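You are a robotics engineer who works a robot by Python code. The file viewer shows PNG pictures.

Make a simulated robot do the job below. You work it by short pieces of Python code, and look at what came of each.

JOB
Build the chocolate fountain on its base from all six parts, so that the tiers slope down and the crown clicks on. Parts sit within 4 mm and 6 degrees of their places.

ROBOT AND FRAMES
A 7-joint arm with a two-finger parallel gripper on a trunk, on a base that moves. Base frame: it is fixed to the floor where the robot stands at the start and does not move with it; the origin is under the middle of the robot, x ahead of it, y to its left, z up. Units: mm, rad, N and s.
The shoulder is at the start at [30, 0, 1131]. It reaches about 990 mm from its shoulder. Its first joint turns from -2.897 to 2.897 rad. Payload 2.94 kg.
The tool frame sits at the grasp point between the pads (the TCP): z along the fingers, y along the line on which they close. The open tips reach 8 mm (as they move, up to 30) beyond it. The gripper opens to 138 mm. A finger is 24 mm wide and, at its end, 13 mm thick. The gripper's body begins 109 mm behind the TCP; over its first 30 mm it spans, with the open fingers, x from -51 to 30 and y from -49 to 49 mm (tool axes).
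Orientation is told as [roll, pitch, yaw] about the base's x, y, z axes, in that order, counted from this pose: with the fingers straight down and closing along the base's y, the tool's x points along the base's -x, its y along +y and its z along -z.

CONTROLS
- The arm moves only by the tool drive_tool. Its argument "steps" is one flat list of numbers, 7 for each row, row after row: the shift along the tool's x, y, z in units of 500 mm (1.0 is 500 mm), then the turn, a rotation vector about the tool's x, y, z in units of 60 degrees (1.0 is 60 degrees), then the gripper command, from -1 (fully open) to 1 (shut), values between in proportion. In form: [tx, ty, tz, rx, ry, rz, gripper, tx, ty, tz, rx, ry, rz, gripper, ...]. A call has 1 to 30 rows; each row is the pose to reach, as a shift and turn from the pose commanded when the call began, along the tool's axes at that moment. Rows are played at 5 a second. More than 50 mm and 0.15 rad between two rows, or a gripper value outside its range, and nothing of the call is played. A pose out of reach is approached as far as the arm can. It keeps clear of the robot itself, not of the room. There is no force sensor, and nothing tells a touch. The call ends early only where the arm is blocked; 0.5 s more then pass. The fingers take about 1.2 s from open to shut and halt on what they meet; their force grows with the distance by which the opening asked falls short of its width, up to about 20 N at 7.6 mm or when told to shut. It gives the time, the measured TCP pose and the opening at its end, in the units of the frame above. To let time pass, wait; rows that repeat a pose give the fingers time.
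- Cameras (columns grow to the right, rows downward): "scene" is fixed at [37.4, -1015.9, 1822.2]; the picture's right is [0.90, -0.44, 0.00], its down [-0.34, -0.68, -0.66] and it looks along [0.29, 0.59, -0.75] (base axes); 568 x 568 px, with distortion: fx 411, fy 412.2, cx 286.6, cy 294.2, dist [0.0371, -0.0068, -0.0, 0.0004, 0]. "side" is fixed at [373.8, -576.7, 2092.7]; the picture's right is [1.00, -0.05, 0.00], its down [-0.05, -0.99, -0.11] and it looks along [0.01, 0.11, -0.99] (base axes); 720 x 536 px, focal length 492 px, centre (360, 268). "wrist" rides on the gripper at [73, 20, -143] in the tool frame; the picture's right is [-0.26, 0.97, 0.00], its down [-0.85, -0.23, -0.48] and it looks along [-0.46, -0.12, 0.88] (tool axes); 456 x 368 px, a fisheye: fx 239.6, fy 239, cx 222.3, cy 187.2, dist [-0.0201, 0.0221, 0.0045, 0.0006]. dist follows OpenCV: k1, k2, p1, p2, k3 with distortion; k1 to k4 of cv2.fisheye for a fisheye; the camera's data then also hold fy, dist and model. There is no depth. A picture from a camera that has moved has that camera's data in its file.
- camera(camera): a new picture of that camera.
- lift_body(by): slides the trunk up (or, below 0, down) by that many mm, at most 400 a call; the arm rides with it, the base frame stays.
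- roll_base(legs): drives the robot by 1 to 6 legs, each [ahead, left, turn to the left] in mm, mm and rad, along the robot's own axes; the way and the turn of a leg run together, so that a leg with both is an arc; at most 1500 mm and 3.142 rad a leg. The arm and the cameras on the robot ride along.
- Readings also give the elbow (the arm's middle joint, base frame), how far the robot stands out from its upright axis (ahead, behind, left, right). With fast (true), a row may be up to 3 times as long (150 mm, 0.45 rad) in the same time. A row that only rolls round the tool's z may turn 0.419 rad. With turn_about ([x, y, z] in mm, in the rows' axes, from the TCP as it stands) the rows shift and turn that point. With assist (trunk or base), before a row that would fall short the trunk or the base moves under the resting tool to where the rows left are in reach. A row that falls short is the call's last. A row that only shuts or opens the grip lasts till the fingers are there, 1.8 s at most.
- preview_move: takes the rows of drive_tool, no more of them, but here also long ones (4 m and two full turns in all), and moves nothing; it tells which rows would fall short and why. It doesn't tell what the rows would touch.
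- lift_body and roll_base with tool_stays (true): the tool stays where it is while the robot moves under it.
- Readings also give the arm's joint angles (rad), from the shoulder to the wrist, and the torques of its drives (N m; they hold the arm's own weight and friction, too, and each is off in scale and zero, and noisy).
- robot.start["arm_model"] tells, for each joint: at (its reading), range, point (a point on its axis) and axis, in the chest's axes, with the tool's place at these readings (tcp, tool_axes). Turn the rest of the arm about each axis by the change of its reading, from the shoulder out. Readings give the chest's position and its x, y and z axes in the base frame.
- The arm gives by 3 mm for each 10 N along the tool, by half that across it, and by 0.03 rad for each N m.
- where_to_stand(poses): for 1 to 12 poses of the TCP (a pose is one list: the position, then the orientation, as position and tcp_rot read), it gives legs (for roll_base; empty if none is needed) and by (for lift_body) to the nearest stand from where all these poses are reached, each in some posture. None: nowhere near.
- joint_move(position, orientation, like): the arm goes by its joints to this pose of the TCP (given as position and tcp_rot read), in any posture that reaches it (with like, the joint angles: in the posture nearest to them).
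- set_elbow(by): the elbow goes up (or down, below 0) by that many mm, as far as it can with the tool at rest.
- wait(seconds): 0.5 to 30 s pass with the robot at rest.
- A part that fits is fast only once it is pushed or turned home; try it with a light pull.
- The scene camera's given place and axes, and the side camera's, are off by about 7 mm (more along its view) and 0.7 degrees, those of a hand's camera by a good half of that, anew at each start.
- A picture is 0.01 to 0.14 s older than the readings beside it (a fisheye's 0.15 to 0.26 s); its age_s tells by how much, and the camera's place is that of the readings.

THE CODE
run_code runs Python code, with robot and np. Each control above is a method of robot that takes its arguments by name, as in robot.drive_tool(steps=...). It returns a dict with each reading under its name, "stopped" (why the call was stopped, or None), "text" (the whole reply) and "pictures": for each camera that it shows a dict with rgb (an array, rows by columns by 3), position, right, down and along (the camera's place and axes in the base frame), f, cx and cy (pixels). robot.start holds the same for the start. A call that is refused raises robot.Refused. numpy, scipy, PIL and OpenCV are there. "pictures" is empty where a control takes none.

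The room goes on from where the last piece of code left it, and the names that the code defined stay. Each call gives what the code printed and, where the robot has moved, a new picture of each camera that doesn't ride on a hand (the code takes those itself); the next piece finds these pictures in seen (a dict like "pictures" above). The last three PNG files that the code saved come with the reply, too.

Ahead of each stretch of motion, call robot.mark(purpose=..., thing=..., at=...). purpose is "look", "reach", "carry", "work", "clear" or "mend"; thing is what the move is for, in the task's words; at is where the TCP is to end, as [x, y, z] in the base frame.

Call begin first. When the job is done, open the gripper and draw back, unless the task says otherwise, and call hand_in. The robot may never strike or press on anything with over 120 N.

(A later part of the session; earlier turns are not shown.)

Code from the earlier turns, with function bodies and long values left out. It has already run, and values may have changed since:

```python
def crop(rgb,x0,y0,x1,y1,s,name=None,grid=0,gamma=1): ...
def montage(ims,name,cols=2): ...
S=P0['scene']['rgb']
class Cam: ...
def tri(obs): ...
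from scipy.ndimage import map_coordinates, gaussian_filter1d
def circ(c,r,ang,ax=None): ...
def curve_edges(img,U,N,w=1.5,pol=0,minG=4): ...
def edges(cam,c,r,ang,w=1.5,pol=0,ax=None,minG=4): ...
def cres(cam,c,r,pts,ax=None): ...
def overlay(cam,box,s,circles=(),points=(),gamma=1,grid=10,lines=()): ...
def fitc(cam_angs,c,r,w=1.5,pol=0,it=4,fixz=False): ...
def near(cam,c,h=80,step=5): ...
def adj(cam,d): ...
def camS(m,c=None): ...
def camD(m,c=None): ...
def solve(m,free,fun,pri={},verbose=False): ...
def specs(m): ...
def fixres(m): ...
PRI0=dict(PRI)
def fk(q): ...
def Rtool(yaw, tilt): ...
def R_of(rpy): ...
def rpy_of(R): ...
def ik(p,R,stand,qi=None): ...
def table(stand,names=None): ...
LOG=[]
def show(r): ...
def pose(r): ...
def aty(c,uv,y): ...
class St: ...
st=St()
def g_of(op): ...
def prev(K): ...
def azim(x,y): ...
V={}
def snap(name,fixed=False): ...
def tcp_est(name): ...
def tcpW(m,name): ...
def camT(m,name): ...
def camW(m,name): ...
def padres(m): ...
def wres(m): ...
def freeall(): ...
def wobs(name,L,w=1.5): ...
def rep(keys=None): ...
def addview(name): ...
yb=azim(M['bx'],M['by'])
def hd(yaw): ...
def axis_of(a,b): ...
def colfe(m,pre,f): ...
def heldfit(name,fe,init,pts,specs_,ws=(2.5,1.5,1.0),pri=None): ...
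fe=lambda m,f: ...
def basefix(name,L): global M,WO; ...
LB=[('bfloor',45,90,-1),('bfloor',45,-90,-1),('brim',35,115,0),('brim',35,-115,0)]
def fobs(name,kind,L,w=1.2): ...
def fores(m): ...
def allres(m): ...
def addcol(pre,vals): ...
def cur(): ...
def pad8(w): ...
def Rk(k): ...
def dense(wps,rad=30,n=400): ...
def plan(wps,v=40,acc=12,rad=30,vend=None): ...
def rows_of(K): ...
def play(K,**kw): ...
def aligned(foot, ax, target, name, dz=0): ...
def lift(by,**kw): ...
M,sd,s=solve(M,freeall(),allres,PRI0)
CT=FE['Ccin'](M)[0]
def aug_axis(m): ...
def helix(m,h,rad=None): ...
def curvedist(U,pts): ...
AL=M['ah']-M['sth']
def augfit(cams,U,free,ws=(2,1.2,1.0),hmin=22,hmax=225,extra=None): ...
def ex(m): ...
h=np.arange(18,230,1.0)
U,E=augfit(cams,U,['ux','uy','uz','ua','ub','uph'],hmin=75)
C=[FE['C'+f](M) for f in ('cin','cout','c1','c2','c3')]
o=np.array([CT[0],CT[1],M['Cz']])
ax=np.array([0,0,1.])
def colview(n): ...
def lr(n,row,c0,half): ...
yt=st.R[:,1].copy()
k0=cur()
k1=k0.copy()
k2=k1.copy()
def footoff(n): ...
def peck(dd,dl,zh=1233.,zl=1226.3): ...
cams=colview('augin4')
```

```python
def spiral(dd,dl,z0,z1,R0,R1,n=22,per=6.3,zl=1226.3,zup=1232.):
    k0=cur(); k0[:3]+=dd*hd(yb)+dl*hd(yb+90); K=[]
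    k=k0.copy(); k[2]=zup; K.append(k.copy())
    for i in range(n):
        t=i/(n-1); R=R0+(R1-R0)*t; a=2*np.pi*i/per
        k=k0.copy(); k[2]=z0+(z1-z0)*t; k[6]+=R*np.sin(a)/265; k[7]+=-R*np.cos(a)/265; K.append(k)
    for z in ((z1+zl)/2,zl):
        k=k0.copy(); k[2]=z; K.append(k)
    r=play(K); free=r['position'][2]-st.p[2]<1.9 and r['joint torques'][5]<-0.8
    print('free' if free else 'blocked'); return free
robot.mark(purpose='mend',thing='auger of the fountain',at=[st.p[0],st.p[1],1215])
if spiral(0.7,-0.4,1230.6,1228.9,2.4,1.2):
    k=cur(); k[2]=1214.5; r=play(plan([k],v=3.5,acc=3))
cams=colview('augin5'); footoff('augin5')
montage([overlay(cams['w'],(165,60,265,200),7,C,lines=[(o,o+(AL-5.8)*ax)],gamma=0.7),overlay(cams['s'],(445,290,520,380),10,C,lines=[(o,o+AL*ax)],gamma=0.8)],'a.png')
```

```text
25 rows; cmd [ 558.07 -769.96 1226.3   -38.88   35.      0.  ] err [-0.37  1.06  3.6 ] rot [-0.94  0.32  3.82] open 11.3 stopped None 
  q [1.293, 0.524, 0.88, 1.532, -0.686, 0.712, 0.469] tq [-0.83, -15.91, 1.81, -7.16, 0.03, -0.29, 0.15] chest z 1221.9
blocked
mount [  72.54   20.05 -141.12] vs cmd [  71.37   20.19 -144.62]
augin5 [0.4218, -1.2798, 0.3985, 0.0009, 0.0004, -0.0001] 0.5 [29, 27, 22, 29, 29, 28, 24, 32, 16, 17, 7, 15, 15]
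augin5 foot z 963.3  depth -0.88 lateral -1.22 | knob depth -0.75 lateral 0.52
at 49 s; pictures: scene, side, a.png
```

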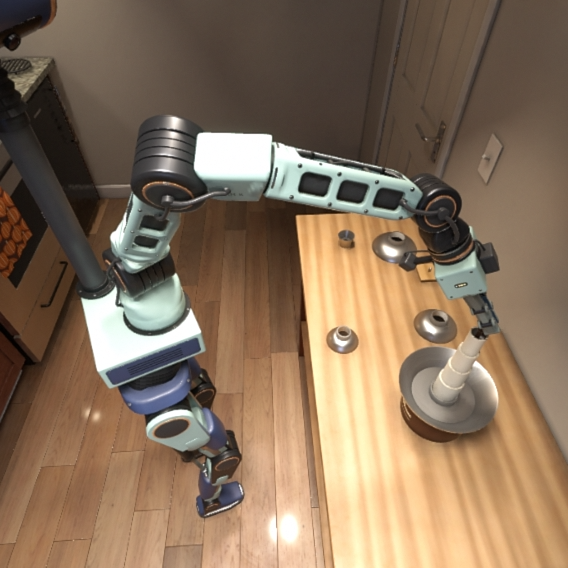

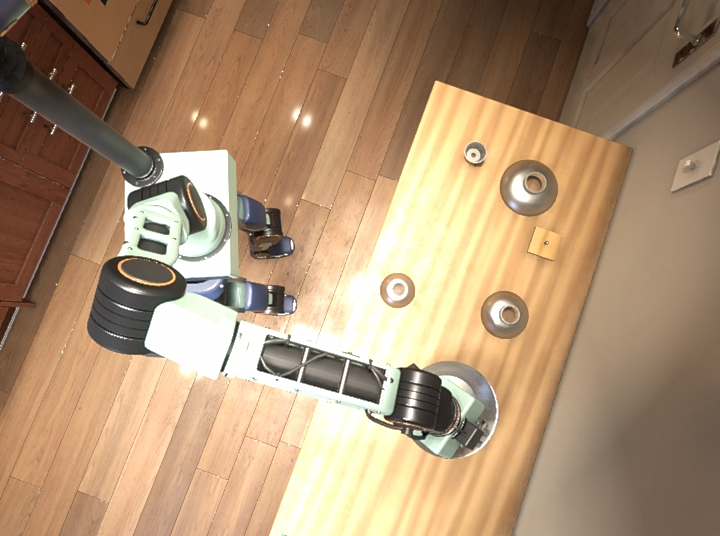

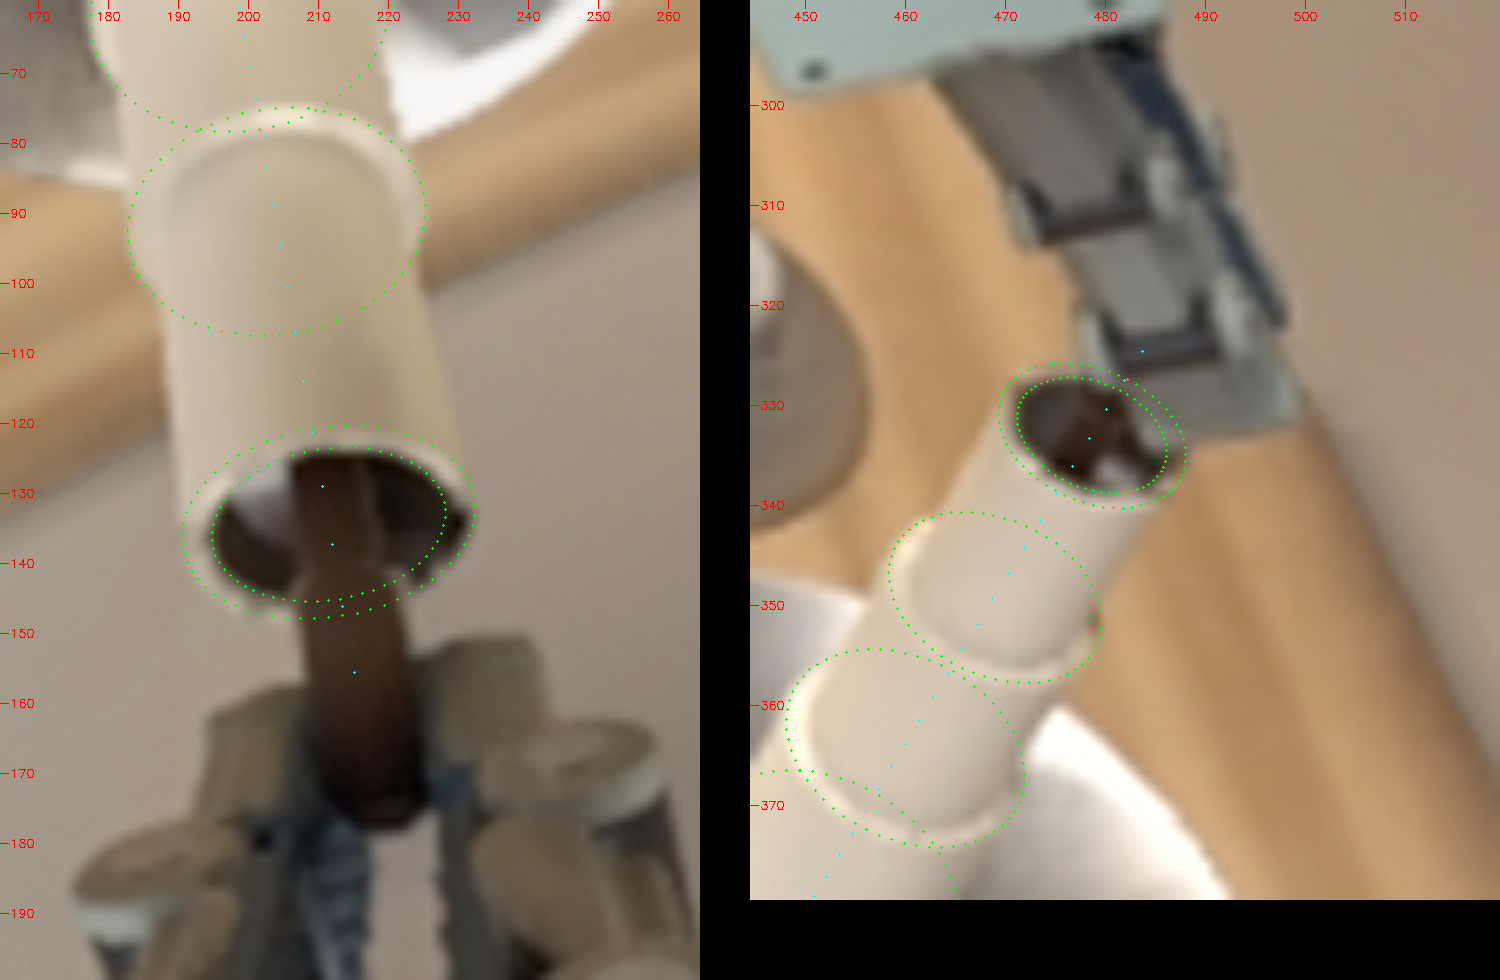

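```python
names=['augov3','augov4','augh','augin','augin3','augin5']
montage([crop(V[n]['cam'].rgb,188,112,238,156,12,grid=5,gamma=0.45) for n in names],'a.png',3)
for cmd,rr in LOG[-12:]:
    print(cmd[:3],rr['position'],rr['joint torques'],rr['opening'])
```

```text
[ 845.32 -400.9  1138.6 ] [844.8, -400.0, 1138.2] [-0.07, -33.56, 3.58, -10.59, -0.39, -1.36, 0.04] 11.7
[ 845.32 -400.9  1174.6 ] [845.9, -401.9, 1173.8] [-0.74, -33.34, 3.58, -10.41, -0.22, -1.33, 0.08] 11.7
[ 555.27 -769.42 1469.23] [555.7, -769.8, 1470.1] [-0.78, -25.18, 1.93, -10.22, -0.3, -1.31, 0.06] 11.7
[ 556.23 -769.03 1440.25] [556.4, -768.4, 1440.6] [-1.01, -23.42, 2.48, -10.82, -0.07, -1.29, -0.02] 11.7
[ 556.93 -770.93 1405.25] [557.6, -771.1, 1404.5] [-0.05, -23.62, 2.86, -11.78, -0.15, -1.28, 0.02] 11.7
[ 556.53 -770.23 1238.25] [556.6, -771.0, 1237.8] [-0.01, -22.91, 2.92, -11.82, -0.32, -1.34, 0.08] 11.7
[ 556.97 -769.68 1224.26] [556.9, -767.7, 1229.1] [-0.7, -15.67, 1.49, -6.03, 0.01, 0.41, 0.1] 11.7
[ 557.37 -771.38 1223.8 ] [558.3, -771.1, 1230.3] [0.22, -14.4, 1.72, -6.55, 0.12, 0.65, -0.05] 11.7
[ 557.59 -770.79 1233.01] [558.2, -770.3, 1233.4] [-0.48, -23.19, 2.49, -11.43, -0.53, -1.18, 0.04] 11.7
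[ 558.22 -770.65 1226.3 ] [557.8, -770.9, 1230.0] [0.04, -16.77, 1.97, -8.17, -0.18, 0.13, -0.07] 11.7
[ 557.78 -769.21 1226.6 ] [557.8, -768.7, 1230.0] [-0.78, -17.82, 1.93, -9.06, -0.16, -0.26, 0.1] 11.7
[ 558.07 -769.96 1226.3 ] [557.7, -768.9, 1229.9] [-0.83, -15.91, 1.81, -7.16, 0.03, -0.29, 0.15] 11.3
at 49 s; pictures: a.png
```

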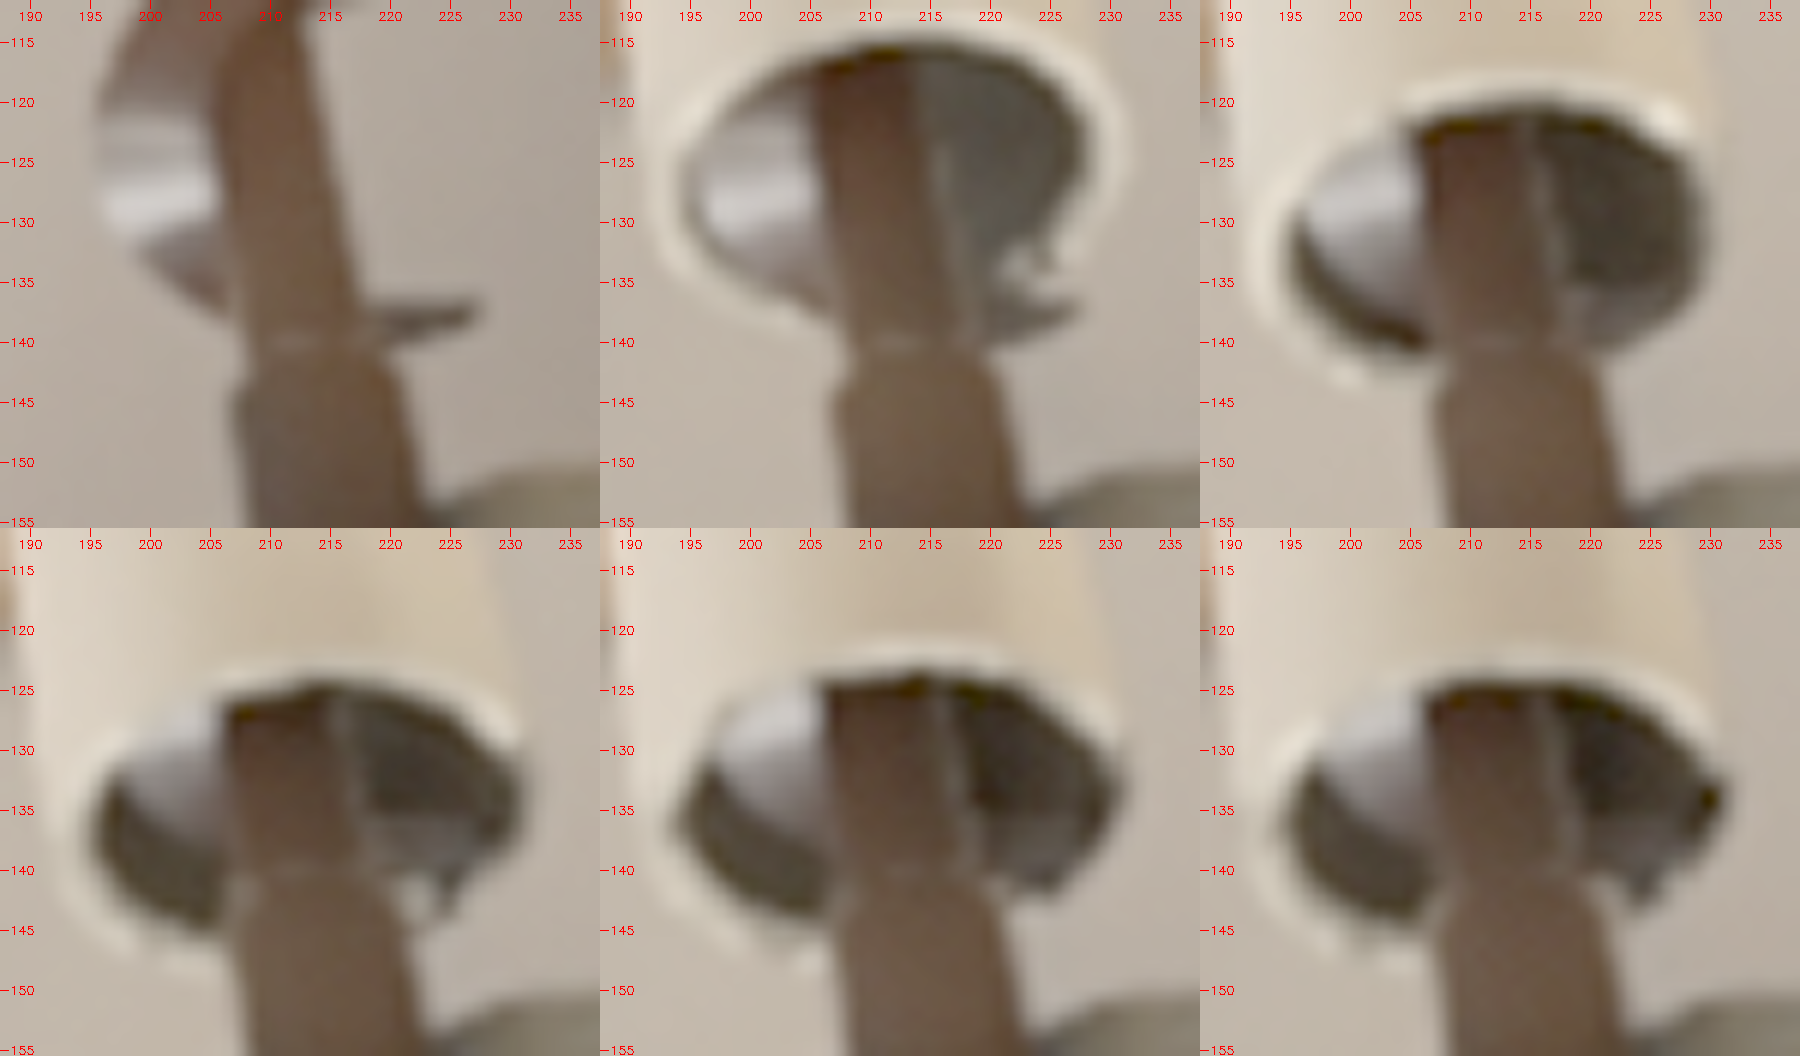

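```python
k=cur(); k[2]=1335
robot.mark(purpose='mend',thing='auger of the fountain',at=k[:3].tolist())
play(plan([k],v=18,acc=6)); snap('augr'); addview('augr')
for i in range(6): PRI0[f'augr_{i}']=(0,1.5 if i<3 else 0.004)
LCOL=[('Cc1',70,0,-1),('Cc2',70,0,-1),('Cc3',70,0,-1),('Cc1i',70,0,1),('Cc2i',70,0,1),('Cc3i',70,0,1),('Ccin',70,0,1),('Ccout',40,90,-1),('Ccout',40,-90,-1)]
basefix('augr',LCOL+LB)
cams={'w':camW(M,'augr'),'s':camS(M,V['augr']['scene'])}
U0=dict(U); U.update(ux=CT[0],uy=CT[1],uz=1335-266.7,ua=0,ub=0,uph=61.5)
U,E=augfit(cams,U,['ux','uy','ua','ub','uph'],ws=(3,2,1.2,1.0),hmin=135)
o,ax=aug_axis(U); print('foot',o,'top',o+AL*ax,'mouth',CT,'foot px',cams['w'].proj(o))
a=V['augr']['cam'].rgb; b=V['augov3']['cam'].rgb
D=np.stack([a[...,1]*1.0,b[...,1]*a[100:140,225:240,1].mean()/b[100:140,225:240,1].mean(),b[...,1]*a[100:140,225:240,1].mean()/b[100:140,225:240,1].mean()],2).clip(0,255).astype(np.uint8)
montage([overlay(cams['w'],(170,10,245,185),6,C,[cams['w'].proj(helix(U,h[100:]))],lines=[(o,o+AL*ax)],gamma=0.7),crop(D,170,10,245,185,6,gamma=0.7),overlay(cams['s'],(455,260,530,360),10,C,[cams['s'].proj(helix(U,h[100:]))],lines=[(o,o+AL*ax)],gamma=0.8)],'a.png',3)
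```

```text
9 rows; cmd [ 558.07 -769.96 1335.    -38.88   35.      0.  ] err [ 0.53 -0.84 -0.4 ] rot [ 2.86  2.39 -1.04] open 11.3 stopped None 
  q [1.293, 0.492, 0.955, 1.279, -0.583, 0.981, 0.342] tq [-0.37, -22.62, 2.82, -11.69, -0.29, -1.49, 0.07] chest z 1222.2
mount [  73.05   19.29 -142.35] vs cmd [  71.97   19.06 -141.75]
augr [0.7661, 0.2946, -0.5416, -0.0003, -0.0002, -0.0001] 0.71 [13, 29, 27, 16, 29, 29, 29, 16, 15, 12, 5, 13, 6]
{'ux': (560.9433, 0.9767), 'uy': (-772.3281, 1.0996), 'ua': (0.0043, 0.0054), 'ub': (-0.0056, 0.0061), 'uph': (63.2036, 0.5588)} 0.32 {'w': 54, 's': 55}
foot [ 560.94 -772.33 1068.3 ] top [ 562.05 -773.79 1328.74] mouth [ 560.72 -773.82 1184.73] foot px [192.65  23.99]
at 51 s; pictures: scene, side
```

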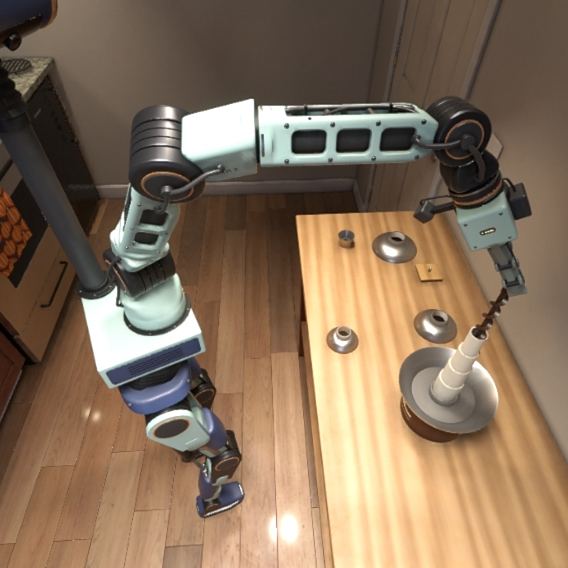

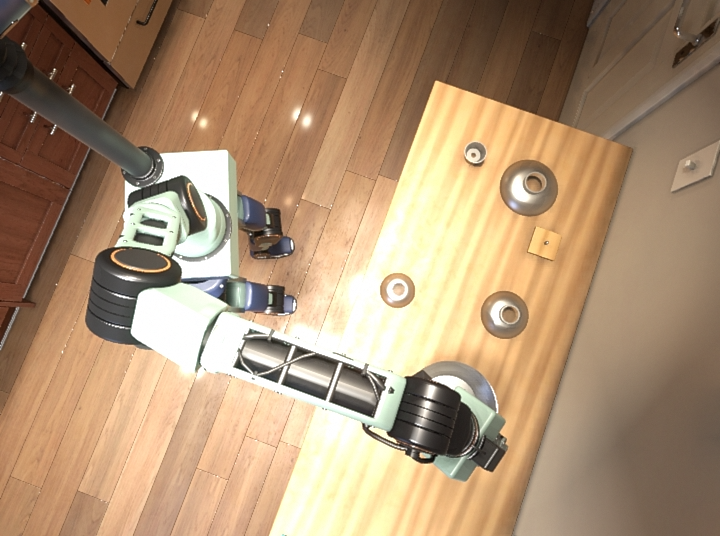

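```python
montage([overlay(cams['w'],(170,30,245,185),7,C,[cams['w'].proj(helix(U,h[100:]))],lines=[(o,o+AL*ax)],gamma=0.7),crop(D,170,30,245,185,7,gamma=0.7),overlay(cams['s'],(465,270,520,360),10,C,[cams['s'].proj(helix(U,h[100:]))],lines=[(o,o+AL*ax)],gamma=0.8)],'a.png',3)
# in-hand pose of the spiral from the hand camera alone, same edge samples for each picture
def inhand(n,ref,hmin=140):
    c=camT(M,n); p,R=tcpW(M,ref); cw=camW(M,ref); cw.rgb=V[n]['cam'].rgb
    u=dict(UREF); 
    def ex2(m):
        o,ax=aug_axis(m); o0,ax0=aug_axis(UREF); return ((o+245*ax)-(o0+245*ax0))/0.3
    u,E=augfit({'w':cw},u,['ux','uy','uz','ua','ub','uph'],ws=(2,1.2,1.0),hmin=hmin,extra=ex2)
    o,ax=aug_axis(u); return cw.proj(o),u
for i in range(6): M[f'augov_{i}']=0.
cams0={'w':camW(M,'augov'),'s':camS(M,V['augov']['scene'])}
UREF=dict(U0); UREF.update(ux=557.5,uy=-776.6,uz=1202,ua=0.008,ub=0.009,uph=60.6)
UREF,_=augfit({'w':cams0['w']},UREF,['ux','uy','ua','ub','uph'],hmin=30)
for n in ('augl','augov','augov2','augov3','augr'): print(n,inhand(n,'augov')[0])
```

```text
{'ux': (555.6932, 0.1295), 'uy': (-775.4167, 0.386), 'ua': (0.0102, 0.0033), 'ub': (0.0072, 0.004), 'uph': (60.537, 1.6686)} 0.27 {'w': 115}
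{'ux': (556.3235, 1.2758), 'uy': (-774.301, 1.2419), 'uz': (1202.0052, 0.2961), 'ua': (0.0077, 0.0056), 'ub': (0.0028, 0.0054), 'uph': (60.4632, 1.1111)} 0.26 {'w': 51}
augl [192.26  23.44]
{'ux': (555.3988, 1.3112), 'uy': (-774.8868, 1.4159), 'uz': (1201.9998, 0.2995), 'ua': (0.0113, 0.0057), 'ub': (0.0051, 0.0061), 'uph': (60.195, 1.199)} 0.27 {'w': 49}
augov [191.5   23.45]
{'ux': (555.3039, 1.3639), 'uy': (-775.1415, 1.418), 'uz': (1202.0021, 0.2992), 'ua': (0.0118, 0.0059), 'ub': (0.0062, 0.0061), 'uph': (60.2227, 1.2211)} 0.27 {'w': 48}
augov2 [191.35  23.55]
{'ux': (554.8918, 1.4111), 'uy': (-775.1693, 1.4029), 'uz': (1202.0075, 0.2998), 'ua': (0.0135, 0.0061), 'ub': (0.0064, 0.0061), 'uph': (59.9951, 1.1912)} 0.25 {'w': 46}
augov3 [191.1   23.44]
{'ux': (555.9782, 1.1449), 'uy': (-773.6545, 1.3321), 'uz': (1201.9883, 0.2978), 'ua': (0.0089, 0.0051), 'ub': (0.0001, 0.0058), 'uph': (60.0135, 1.1209)} 0.25 {'w': 49}
augr [192.32  23.  ]
at 51 s; pictures: a.png
```

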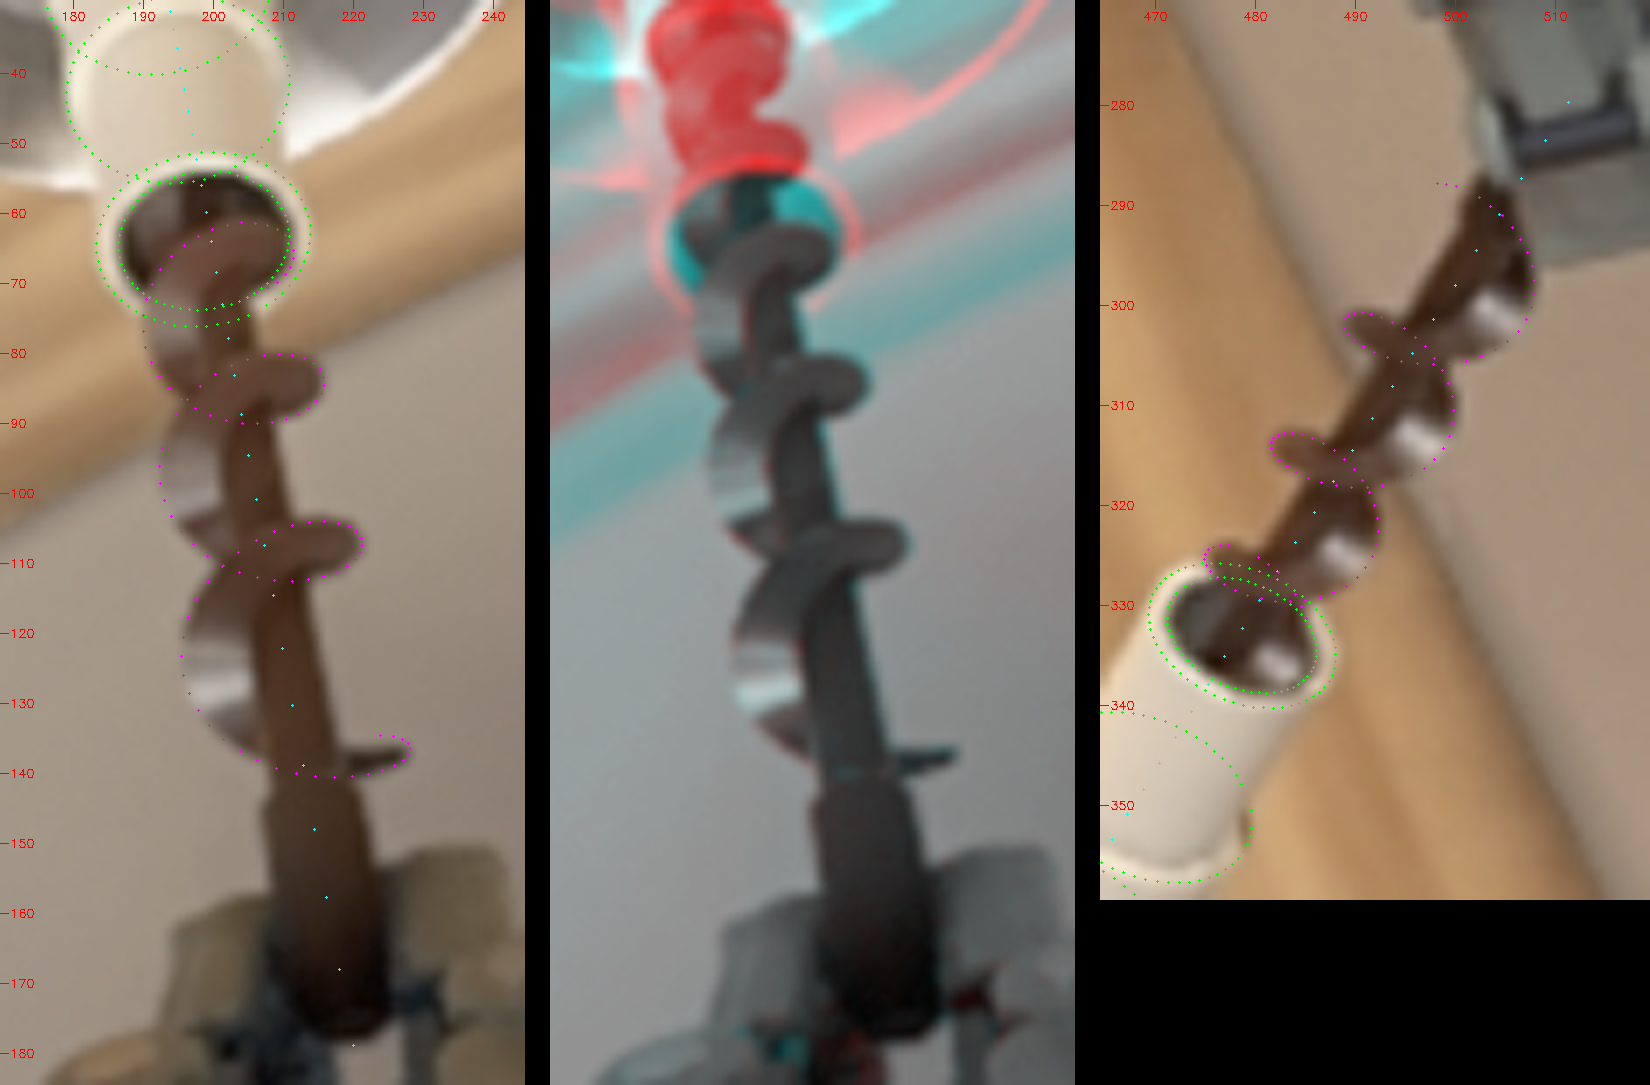

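```python
def avgpic(k,n=8):
    ims=[robot.camera(camera=k)['pictures'][k]['rgb'] for _ in range(n)]; return np.mean(ims,0).round().astype(np.uint8)
Sa=avgpic('scene'); Da=avgpic('side')
Sb=np.mean([V[n]['scene'].rgb for n in ('colpre','colg','colc')]+[S],0).round().astype(np.uint8)
cS=camS(M); cS.rgb=Sa; cS2=camS(M); cS2.rgb=Sb; cS3=camS(M); cS3.rgb=S; cS4=camS(M,V['augov']['scene'])
def ticks(c,x,y,zs): return [c.proj([[x,y,z] for z in zs])]
tz=M['tz']; cD=camD(M)
c1=cD.atz((527.8,252),tz+9); c2=cD.atz((553,260.2),tz+9); mid=(c1+c2)/2
print('stand corners',c1,c2,tri([(cS,(420.7,280)),(cD,(527.8,252))])[0],tri([(cS,(442.2,279)),(cD,(553,260.2))])[0])
o,ax=aug_axis(dict(ux=557.54,uy=-776.6,uz=1202,ua=0.0083,ub=0.009))
montage([overlay(cS,(414,258,446,286),22,[((M['ax2'],M['ay2'],tz+10),4),((M['ax2'],M['ay2'],tz+21),4)],ticks(cS,mid[0],mid[1],[tz,tz+5,tz+10])),
 overlay(cS2,(428,377,460,405),22,[((M['bx'],M['by'],tz+M['bfh']),4),((M['bx'],M['by'],tz+M['bfh']+11),4)]),
 overlay(cS3,(414,258,446,286),22,[((M['ax2'],M['ay2'],tz+10),6.3)]),
 overlay(cS4,(468,312,500,340),22,[(o,6.3),(o+[0,0,20],6.3)],gamma=0.6)],'a.png')
```

```text
stand corners [ 805.23 -420.6   868.34] [ 866.54 -444.72  868.34] [ 803.83 -420.13  869.95] [ 866.55 -444.67  868.23]
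at 51 s; pictures: a.png
```

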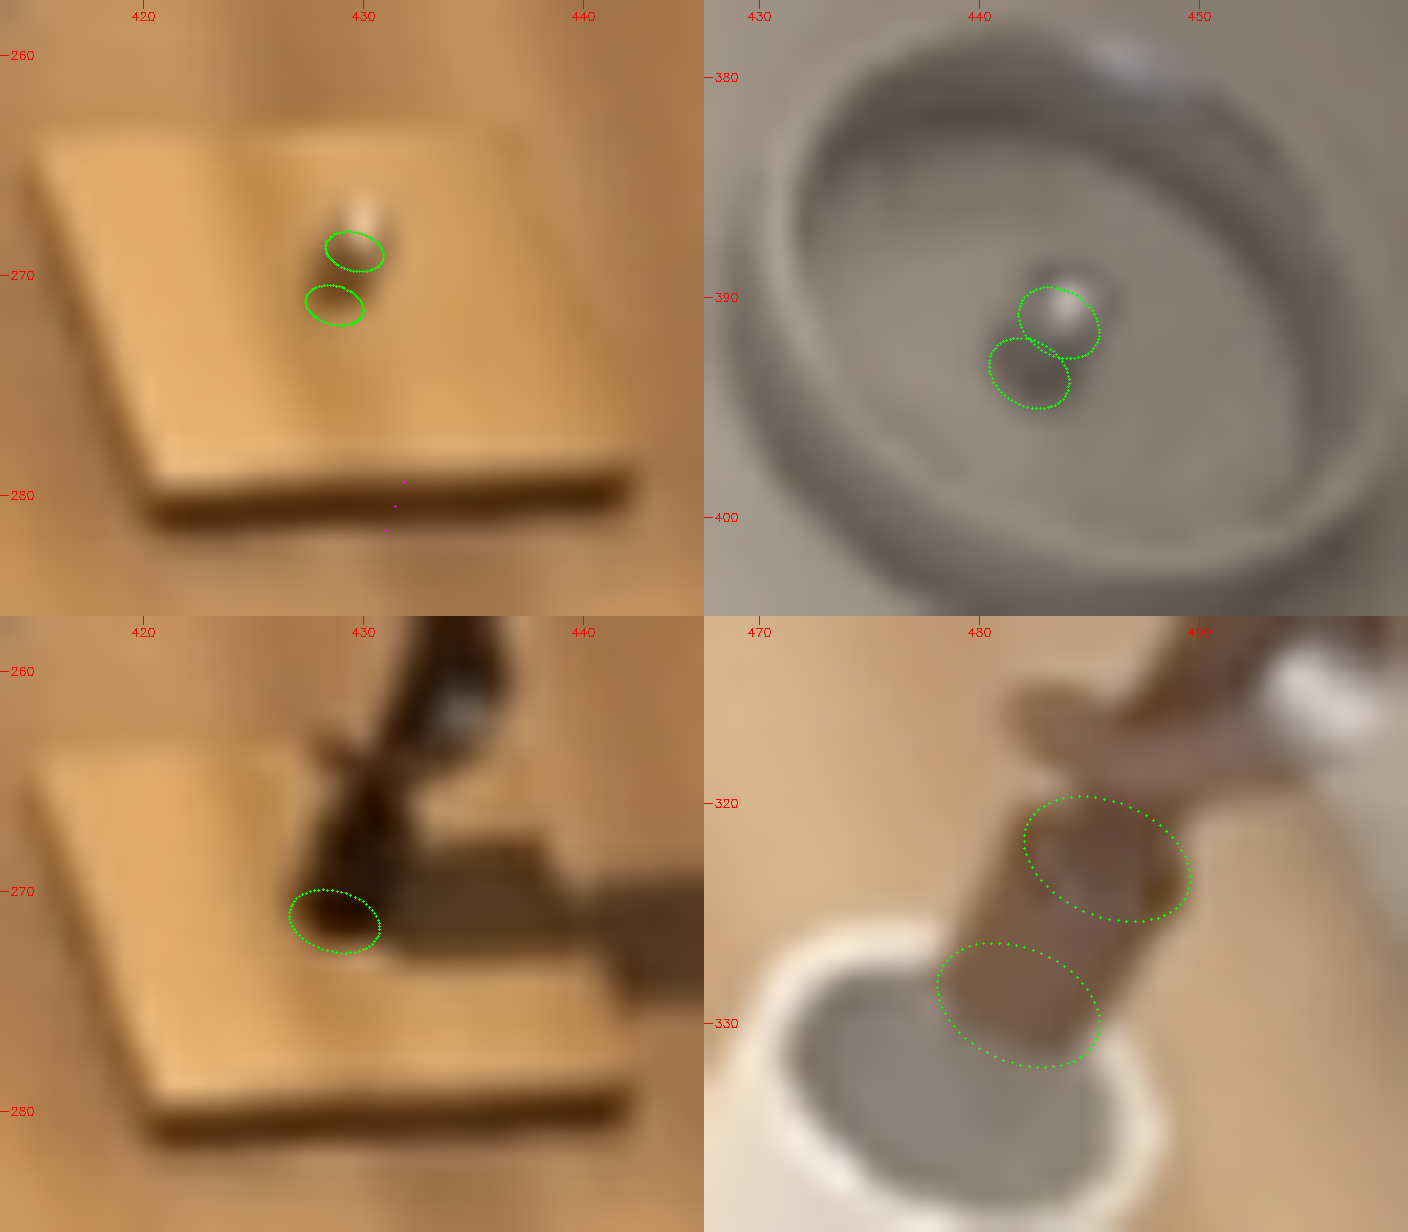

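```python
names=['augl','augov','augov2','augov3','augov4','augin','augin2','augh','augin3','augin4','augin5','augr']
def prof(n,rows,c_of,half=9):
    img=V[n]['cam'].rgb.astype(float); t=np.arange(-half,half,0.05); P=0
    for row in rows:
        P=P+np.stack([map_coordinates(img[...,k],[np.full_like(t,row),c_of(row)+t],order=3) for k in range(3)],1)
    return t,P/len(rows)
def edge_at(t,P,a,b,sgn):
    g=sgn*gaussian_filter1d(P.mean(1),10,order=1); m=(t>a)&(t<b); gg=np.clip(g[m]-0.3*g[m].max(),0,None); return (t[m]*gg).sum()/gg.sum()
cf=lambda row:218.2-(170-row)*0.170
for n in names:
    t,P=prof(n,range(127,132),cf); t2,P2=prof(n,range(149,153),cf,12); t3,P3=prof(n,range(154,157),cf,12)
    img=V[n]['cam'].rgb.astype(float).mean(2); tt=np.arange(172,184,0.05); col=np.mean([map_coordinates(img,[tt,np.full_like(tt,x)],order=3) for x in (219,220,221,222)],0); g=gaussian_filter1d(col,10,order=1); gg=np.clip(g-0.3*g.max(),0,None)
    print(f'{n:7s} shaft-left {edge_at(t,P,-8,-3,-1):.2f}  knob L {edge_at(t2,P2,-10,-5,-1):.2f} R {edge_at(t2,P2,5,10,1):.2f} L2 {edge_at(t3,P3,-10,-5,-1):.2f} top row {(tt*gg).sum()/gg.sum():.2f}')
```

```text
augl    shaft-left -4.32  knob L -7.54 R 7.98 L2 -7.77 top row 178.66
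augov   shaft-left -5.81  knob L -7.50 R 7.99 L2 -7.83 top row 178.66
augov2  shaft-left -5.78  knob L -7.53 R 7.99 L2 -7.81 top row 178.64
augov3  shaft-left -5.81  knob L -7.59 R 7.98 L2 -7.80 top row 178.66
augov4  shaft-left -5.75  knob L -7.56 R 7.95 L2 -7.81 top row 178.63
augin   shaft-left -5.80  knob L -7.66 R 7.94 L2 -7.82 top row 178.63
augin2  shaft-left -5.93  knob L -7.73 R 7.95 L2 -7.83 top row 178.65
augh    shaft-left -5.80  knob L -7.72 R 7.96 L2 -7.84 top row 178.64
augin3  shaft-left -5.68  knob L -7.56 R 7.95 L2 -7.82 top row 178.68
augin4  shaft-left -5.61  knob L -7.55 R 7.98 L2 -7.81 top row 178.69
augin5  shaft-left -5.57  knob L -7.51 R 8.06 L2 -7.79 top row 178.66
augr    shaft-left -5.65  knob L -7.47 R 7.99 L2 -7.79 top row 178.66
at 51 s; pictures: none, as the robot has not moved
```

```python
FPX=(192.45,23.55)
def footoff(n,fpx=None):
    c=camW(M,n); p,R=tcpW(M,n); zf=p[2]-265.3
    d=c.atz(fpx or FPX,zf)-[M['bx'],M['by'],0]; dk=c.atz((218.2,170),p[2]-266.7+AL-5.8)-[CT[0],CT[1],0]
    print(n,'foot z %.1f  depth %.2f lateral %.2f | knob depth %.2f lateral %.2f'%(zf,d@hd(yb),d@hd(yb+90),dk@hd(yb),dk@hd(yb+90)))
    return d
d=footoff('augr'); d5=footoff('augin5')
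k=cur(); k[:3]+=0.9*hd(yb)-0.2*hd(yb+90); k[6:]+=0.5/265*np.array([hd(yb)[1],-hd(yb)[0]]); k[2]=1232.3
robot.mark(purpose='mend',thing='auger of the fountain',at=k[:3].tolist())
play(plan([k],v=16,acc=6,vend=3)); cams=colview('augh2'); d=footoff('augh2')
```

```text
augr foot z 1068.8  depth -1.59 lateral 1.19 | knob depth -0.05 lateral 0.90
augin5 foot z 964.7  depth -1.76 lateral 0.23 | knob depth -0.75 lateral 0.52
10 rows; cmd [ 558.64 -770.68 1232.3   -38.88   35.      0.  ] err [ 0.66  0.38 -0.5 ] rot [4.04 2.58 2.54] open 11.3 stopped None 
  q [1.29, 0.518, 0.871, 1.525, -0.667, 0.714, 0.456] tq [-0.31, -22.72, 2.85, -11.96, -0.39, -1.36, 0.08] chest z 1222.3
mount [  73.01   17.58 -143.21] vs cmd [  72.45   17.81 -143.02]
augh2 [1.6797, -0.8161, 2.182, -0.001, 0.0001, -0.0001] 0.48 [29, 27, 21, 29, 29, 28, 29, 29, 12, 17, 7, 14, 15]
augh2 foot z 969.0  depth 0.16 lateral 0.73 | knob depth 1.43 lateral 0.71
at 54 s; pictures: scene, side
```

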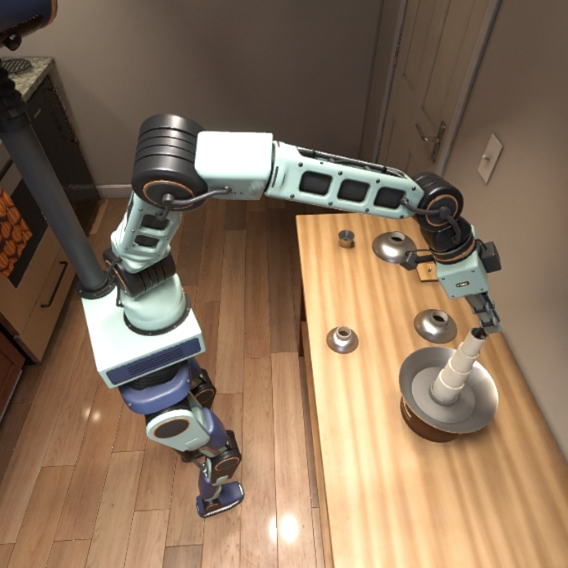

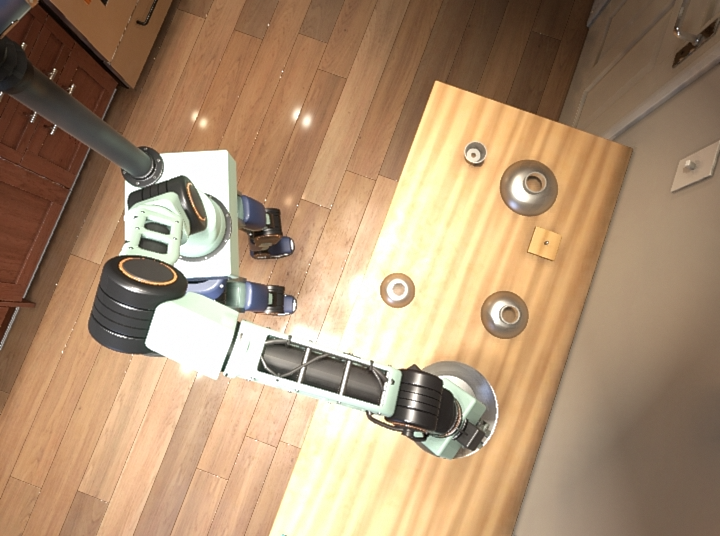

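```python
robot.mark(purpose='mend',thing='auger of the fountain',at=[st.p[0],st.p[1],1215])
if peck(-0.2,-0.7,zh=1232.3,zl=1226.3):
    k=cur(); k[2]=1214.5; r=play(plan([k],v=3.5,acc=3))
cams=colview('augin6'); footoff('augin6')
montage([overlay(cams['w'],(165,60,265,200),7,C,gamma=0.7),overlay(cams['s'],(445,290,520,380),10,C,gamma=0.8)],'a.png')
```

```text
4 rows; cmd [ 558.05 -771.1  1226.3   -38.88   35.      0.  ] err [-0.35  1.4   4.4 ] rot [0.25 0.5  3.4 ] open 11.3 stopped None 
  q [1.288, 0.52, 0.864, 1.532, -0.67, 0.705, 0.459] tq [-0.45, -17.39, 1.87, -7.48, -0.05, -0.23, 0.1] chest z 1221.0
blocked
mount [  72.56   18.36 -141.3 ] vs cmd [  70.94   18.78 -145.63]
augin6 [1.0013, -0.9128, -0.3786, 0.0005, 0.0011, -0.0001] 0.5 [29, 27, 23, 29, 29, 27, 22, 31, 15, 17, 7, 14, 15]
augin6 foot z 964.8  depth -0.94 lateral -0.05 | knob depth -0.07 lateral -0.05
at 55 s; pictures: scene, side, a.png
```

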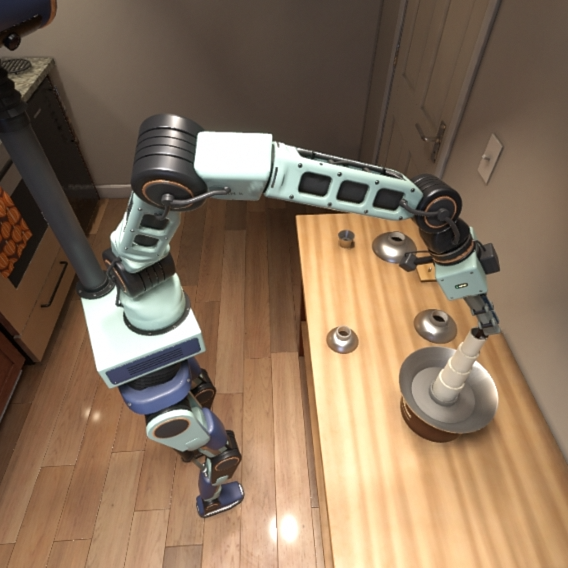

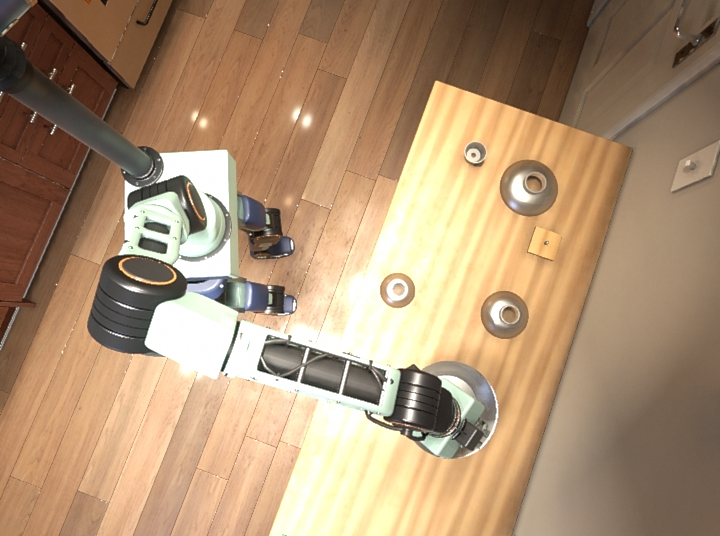

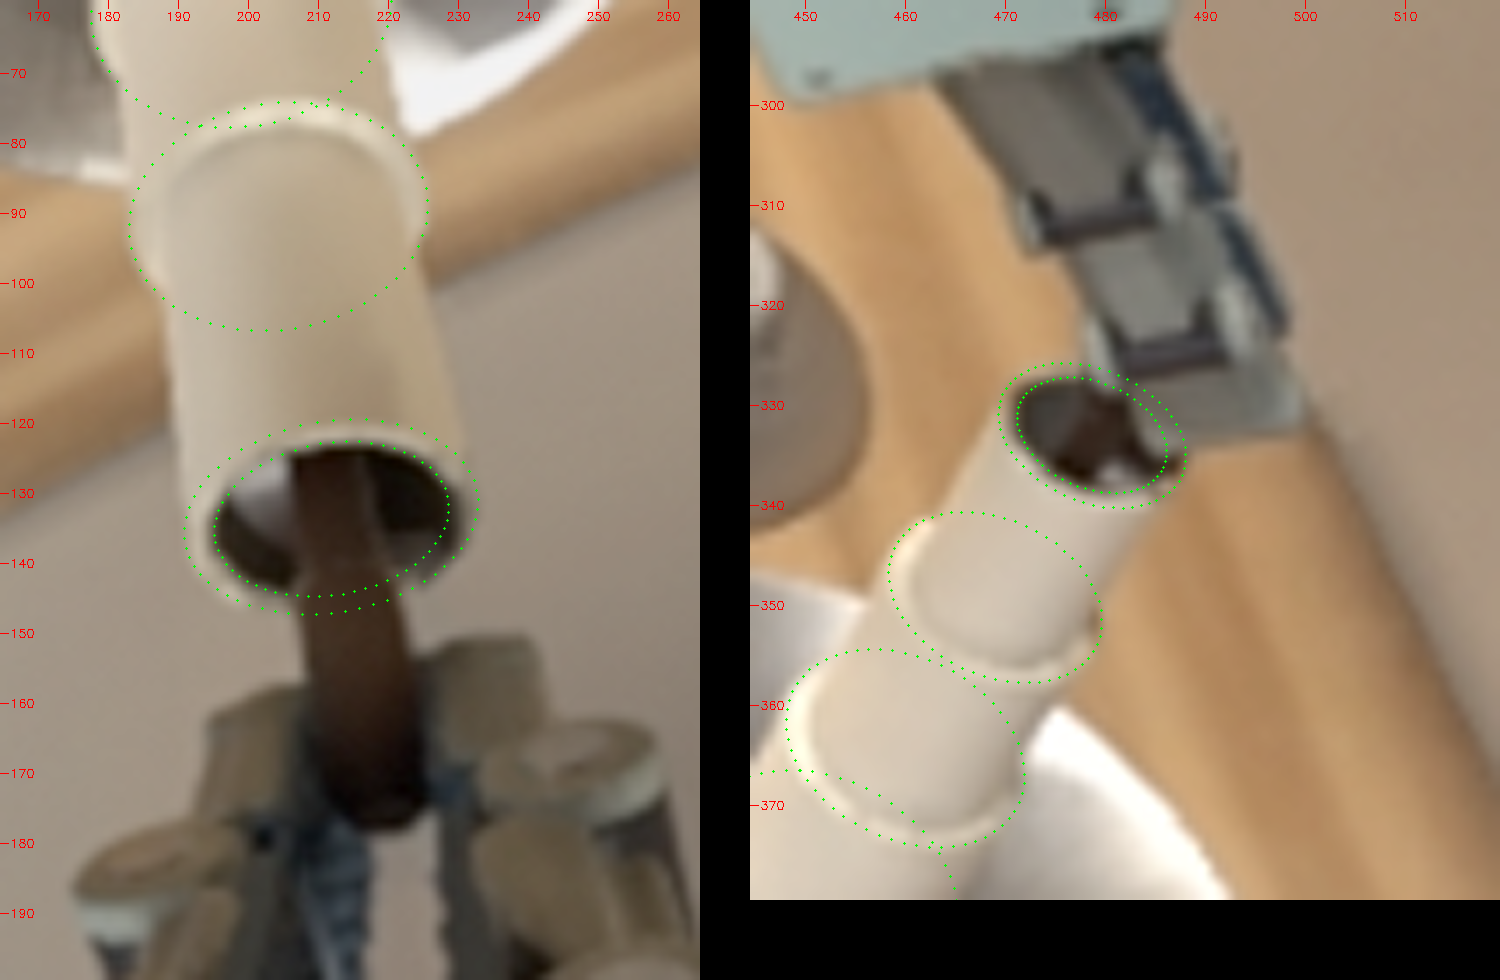

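```python
robot.mark(purpose='mend',thing='auger of the fountain',at=[st.p[0],st.p[1],1215])
def peck2(dd,dl,zh=1232.6,zl=1227.):
    # the foot is shifted mostly by turning about the knob, so that the spiral stays centred in the bore
    k=cur(); K=[]; d=dd*hd(yb)+dl*hd(yb+90)
    k[2]=zh; K.append(k.copy())
    k[:3]+=0.25*d; k[6:]+=0.75/265*np.array([d[1],-d[0]]); K.append(k.copy())
    for z in (zh-1.2,zh-3.2,zl): k[2]=z; K.append(k.copy())
    r=play(K); free=r['position'][2]-st.p[2]<1.7 and r['joint torques'][5]<-0.9
    print('free' if free else 'blocked'); return free
ok=peck2(1.6,0)
cams=colview('augin7'); footoff('augin7')
montage([overlay(cams['w'],(165,60,265,200),7,C,gamma=0.7),overlay(cams['s'],(445,290,520,380),10,C,gamma=0.8)],'a.png')
```

```text
5 rows; cmd [ 558.36 -771.35 1227.    -38.88   35.      0.  ] err [-0.66  0.75  2.3 ] rot [ 3.11 -2.43  1.3 ] open 11.3 stopped None 
  q [1.288, 0.518, 0.86, 1.532, -0.667, 0.698, 0.457] tq [-0.57, -19.15, 2.15, -8.64, -0.12, -0.72, 0.11] chest z 1221.0
blocked
mount [  71.43   18.06 -141.89] vs cmd [  70.87   17.77 -144.41]
augin7 [1.4796, -1.1235, 0.6016, 0.0013, 0.0021, 0.0] 0.47 [29, 28, 20, 29, 29, 26, 25, 30, 12, 17, 7, 15, 15]
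augin7 foot z 964.8  depth 1.19 lateral -0.02 | knob depth 1.27 lateral -0.70
at 56 s; pictures: scene, side, a.png
```

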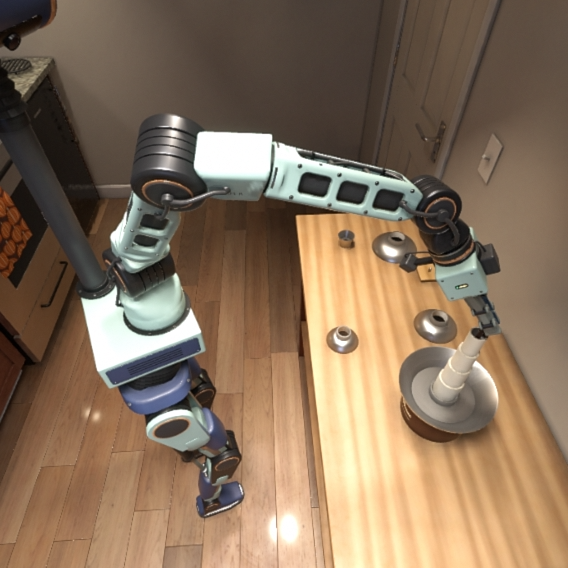

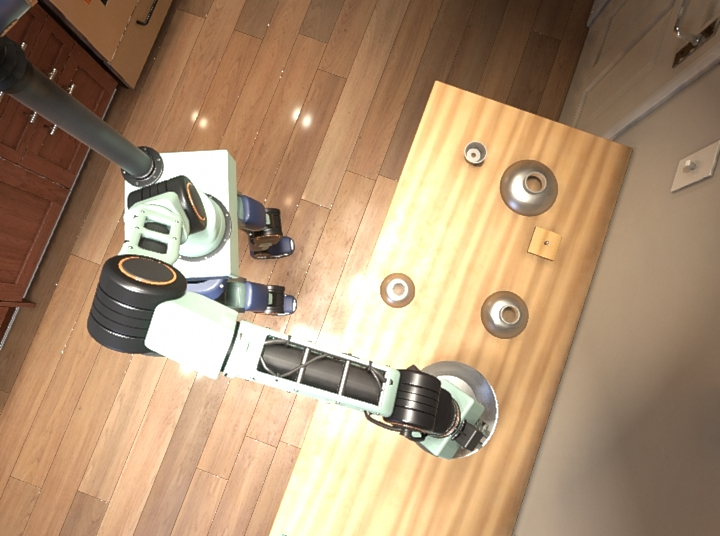

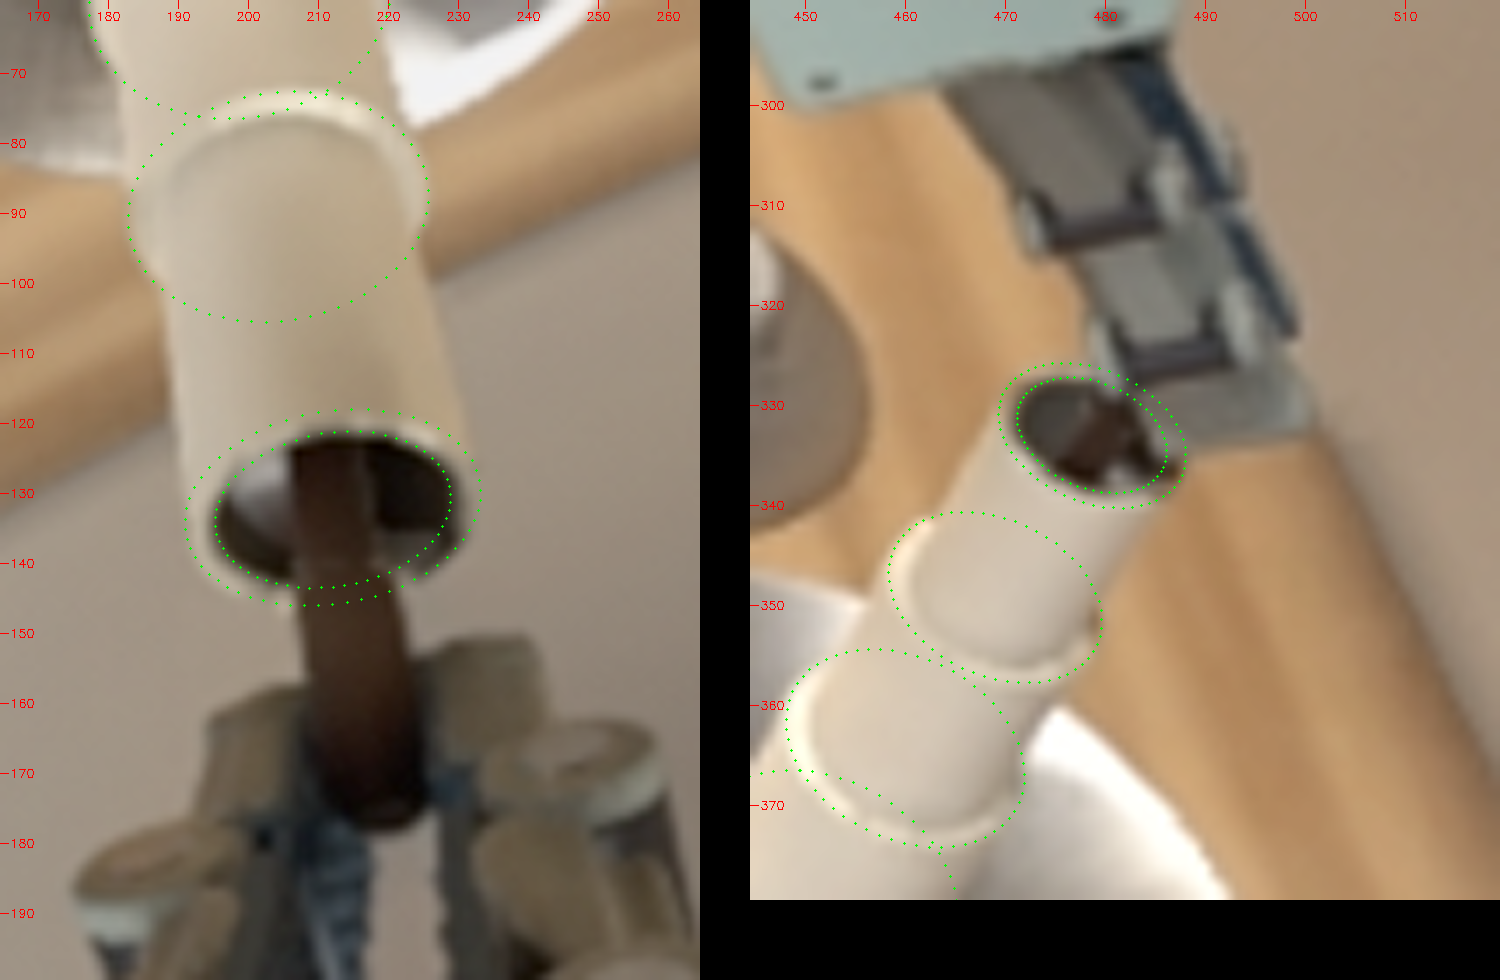

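```python
robot.mark(purpose='work',thing='auger of the fountain',at=[st.p[0],st.p[1],1215])
k=cur(); K=[]; d=-1.1*hd(yb)+0.5*hd(yb+90)
k[2]=1232.6; K.append(k.copy()); k[:3]+=0.6*d; k[6:]+=0.4/265*np.array([d[1],-d[0]]); K.append(k.copy())
for z in (1231.4,1229,1226,1223,1220,1218): k[2]=z; K.append(k.copy())
r=play(K)
cams=colview('augin8'); footoff('augin8')
montage([overlay(cams['w'],(165,60,265,200),7,C,gamma=0.7),overlay(cams['s'],(445,290,520,380),10,C,gamma=0.8)],'a.png')
```

```text
8 rows; cmd [ 558.04 -770.7  1218.    -38.88   35.      0.  ] err [ 0.26  0.4  11.7 ] rot [ -9.27 -16.42   0.32] open 11.3 stopped None 
  q [1.297, 0.517, 0.869, 1.55, -0.688, 0.675, 0.478] tq [-0.21, -8.49, 0.11, -0.32, 0.64, 2.11, 0.06] chest z 1220.8
mount [  72.96   19.59 -141.76] vs cmd [  68.83   19.84 -150.  ]
augin8 [0.697, -0.1645, 0.1691, 0.0015, 0.005, -0.0001] 0.48 [28, 27, 22, 29, 27, 26, 23, 24, 10, 17, 6, 15, 15]
augin8 foot z 964.3  depth 3.54 lateral 1.10 | knob depth 0.12 lateral 0.80
at 58 s; pictures: scene, side, a.png
```

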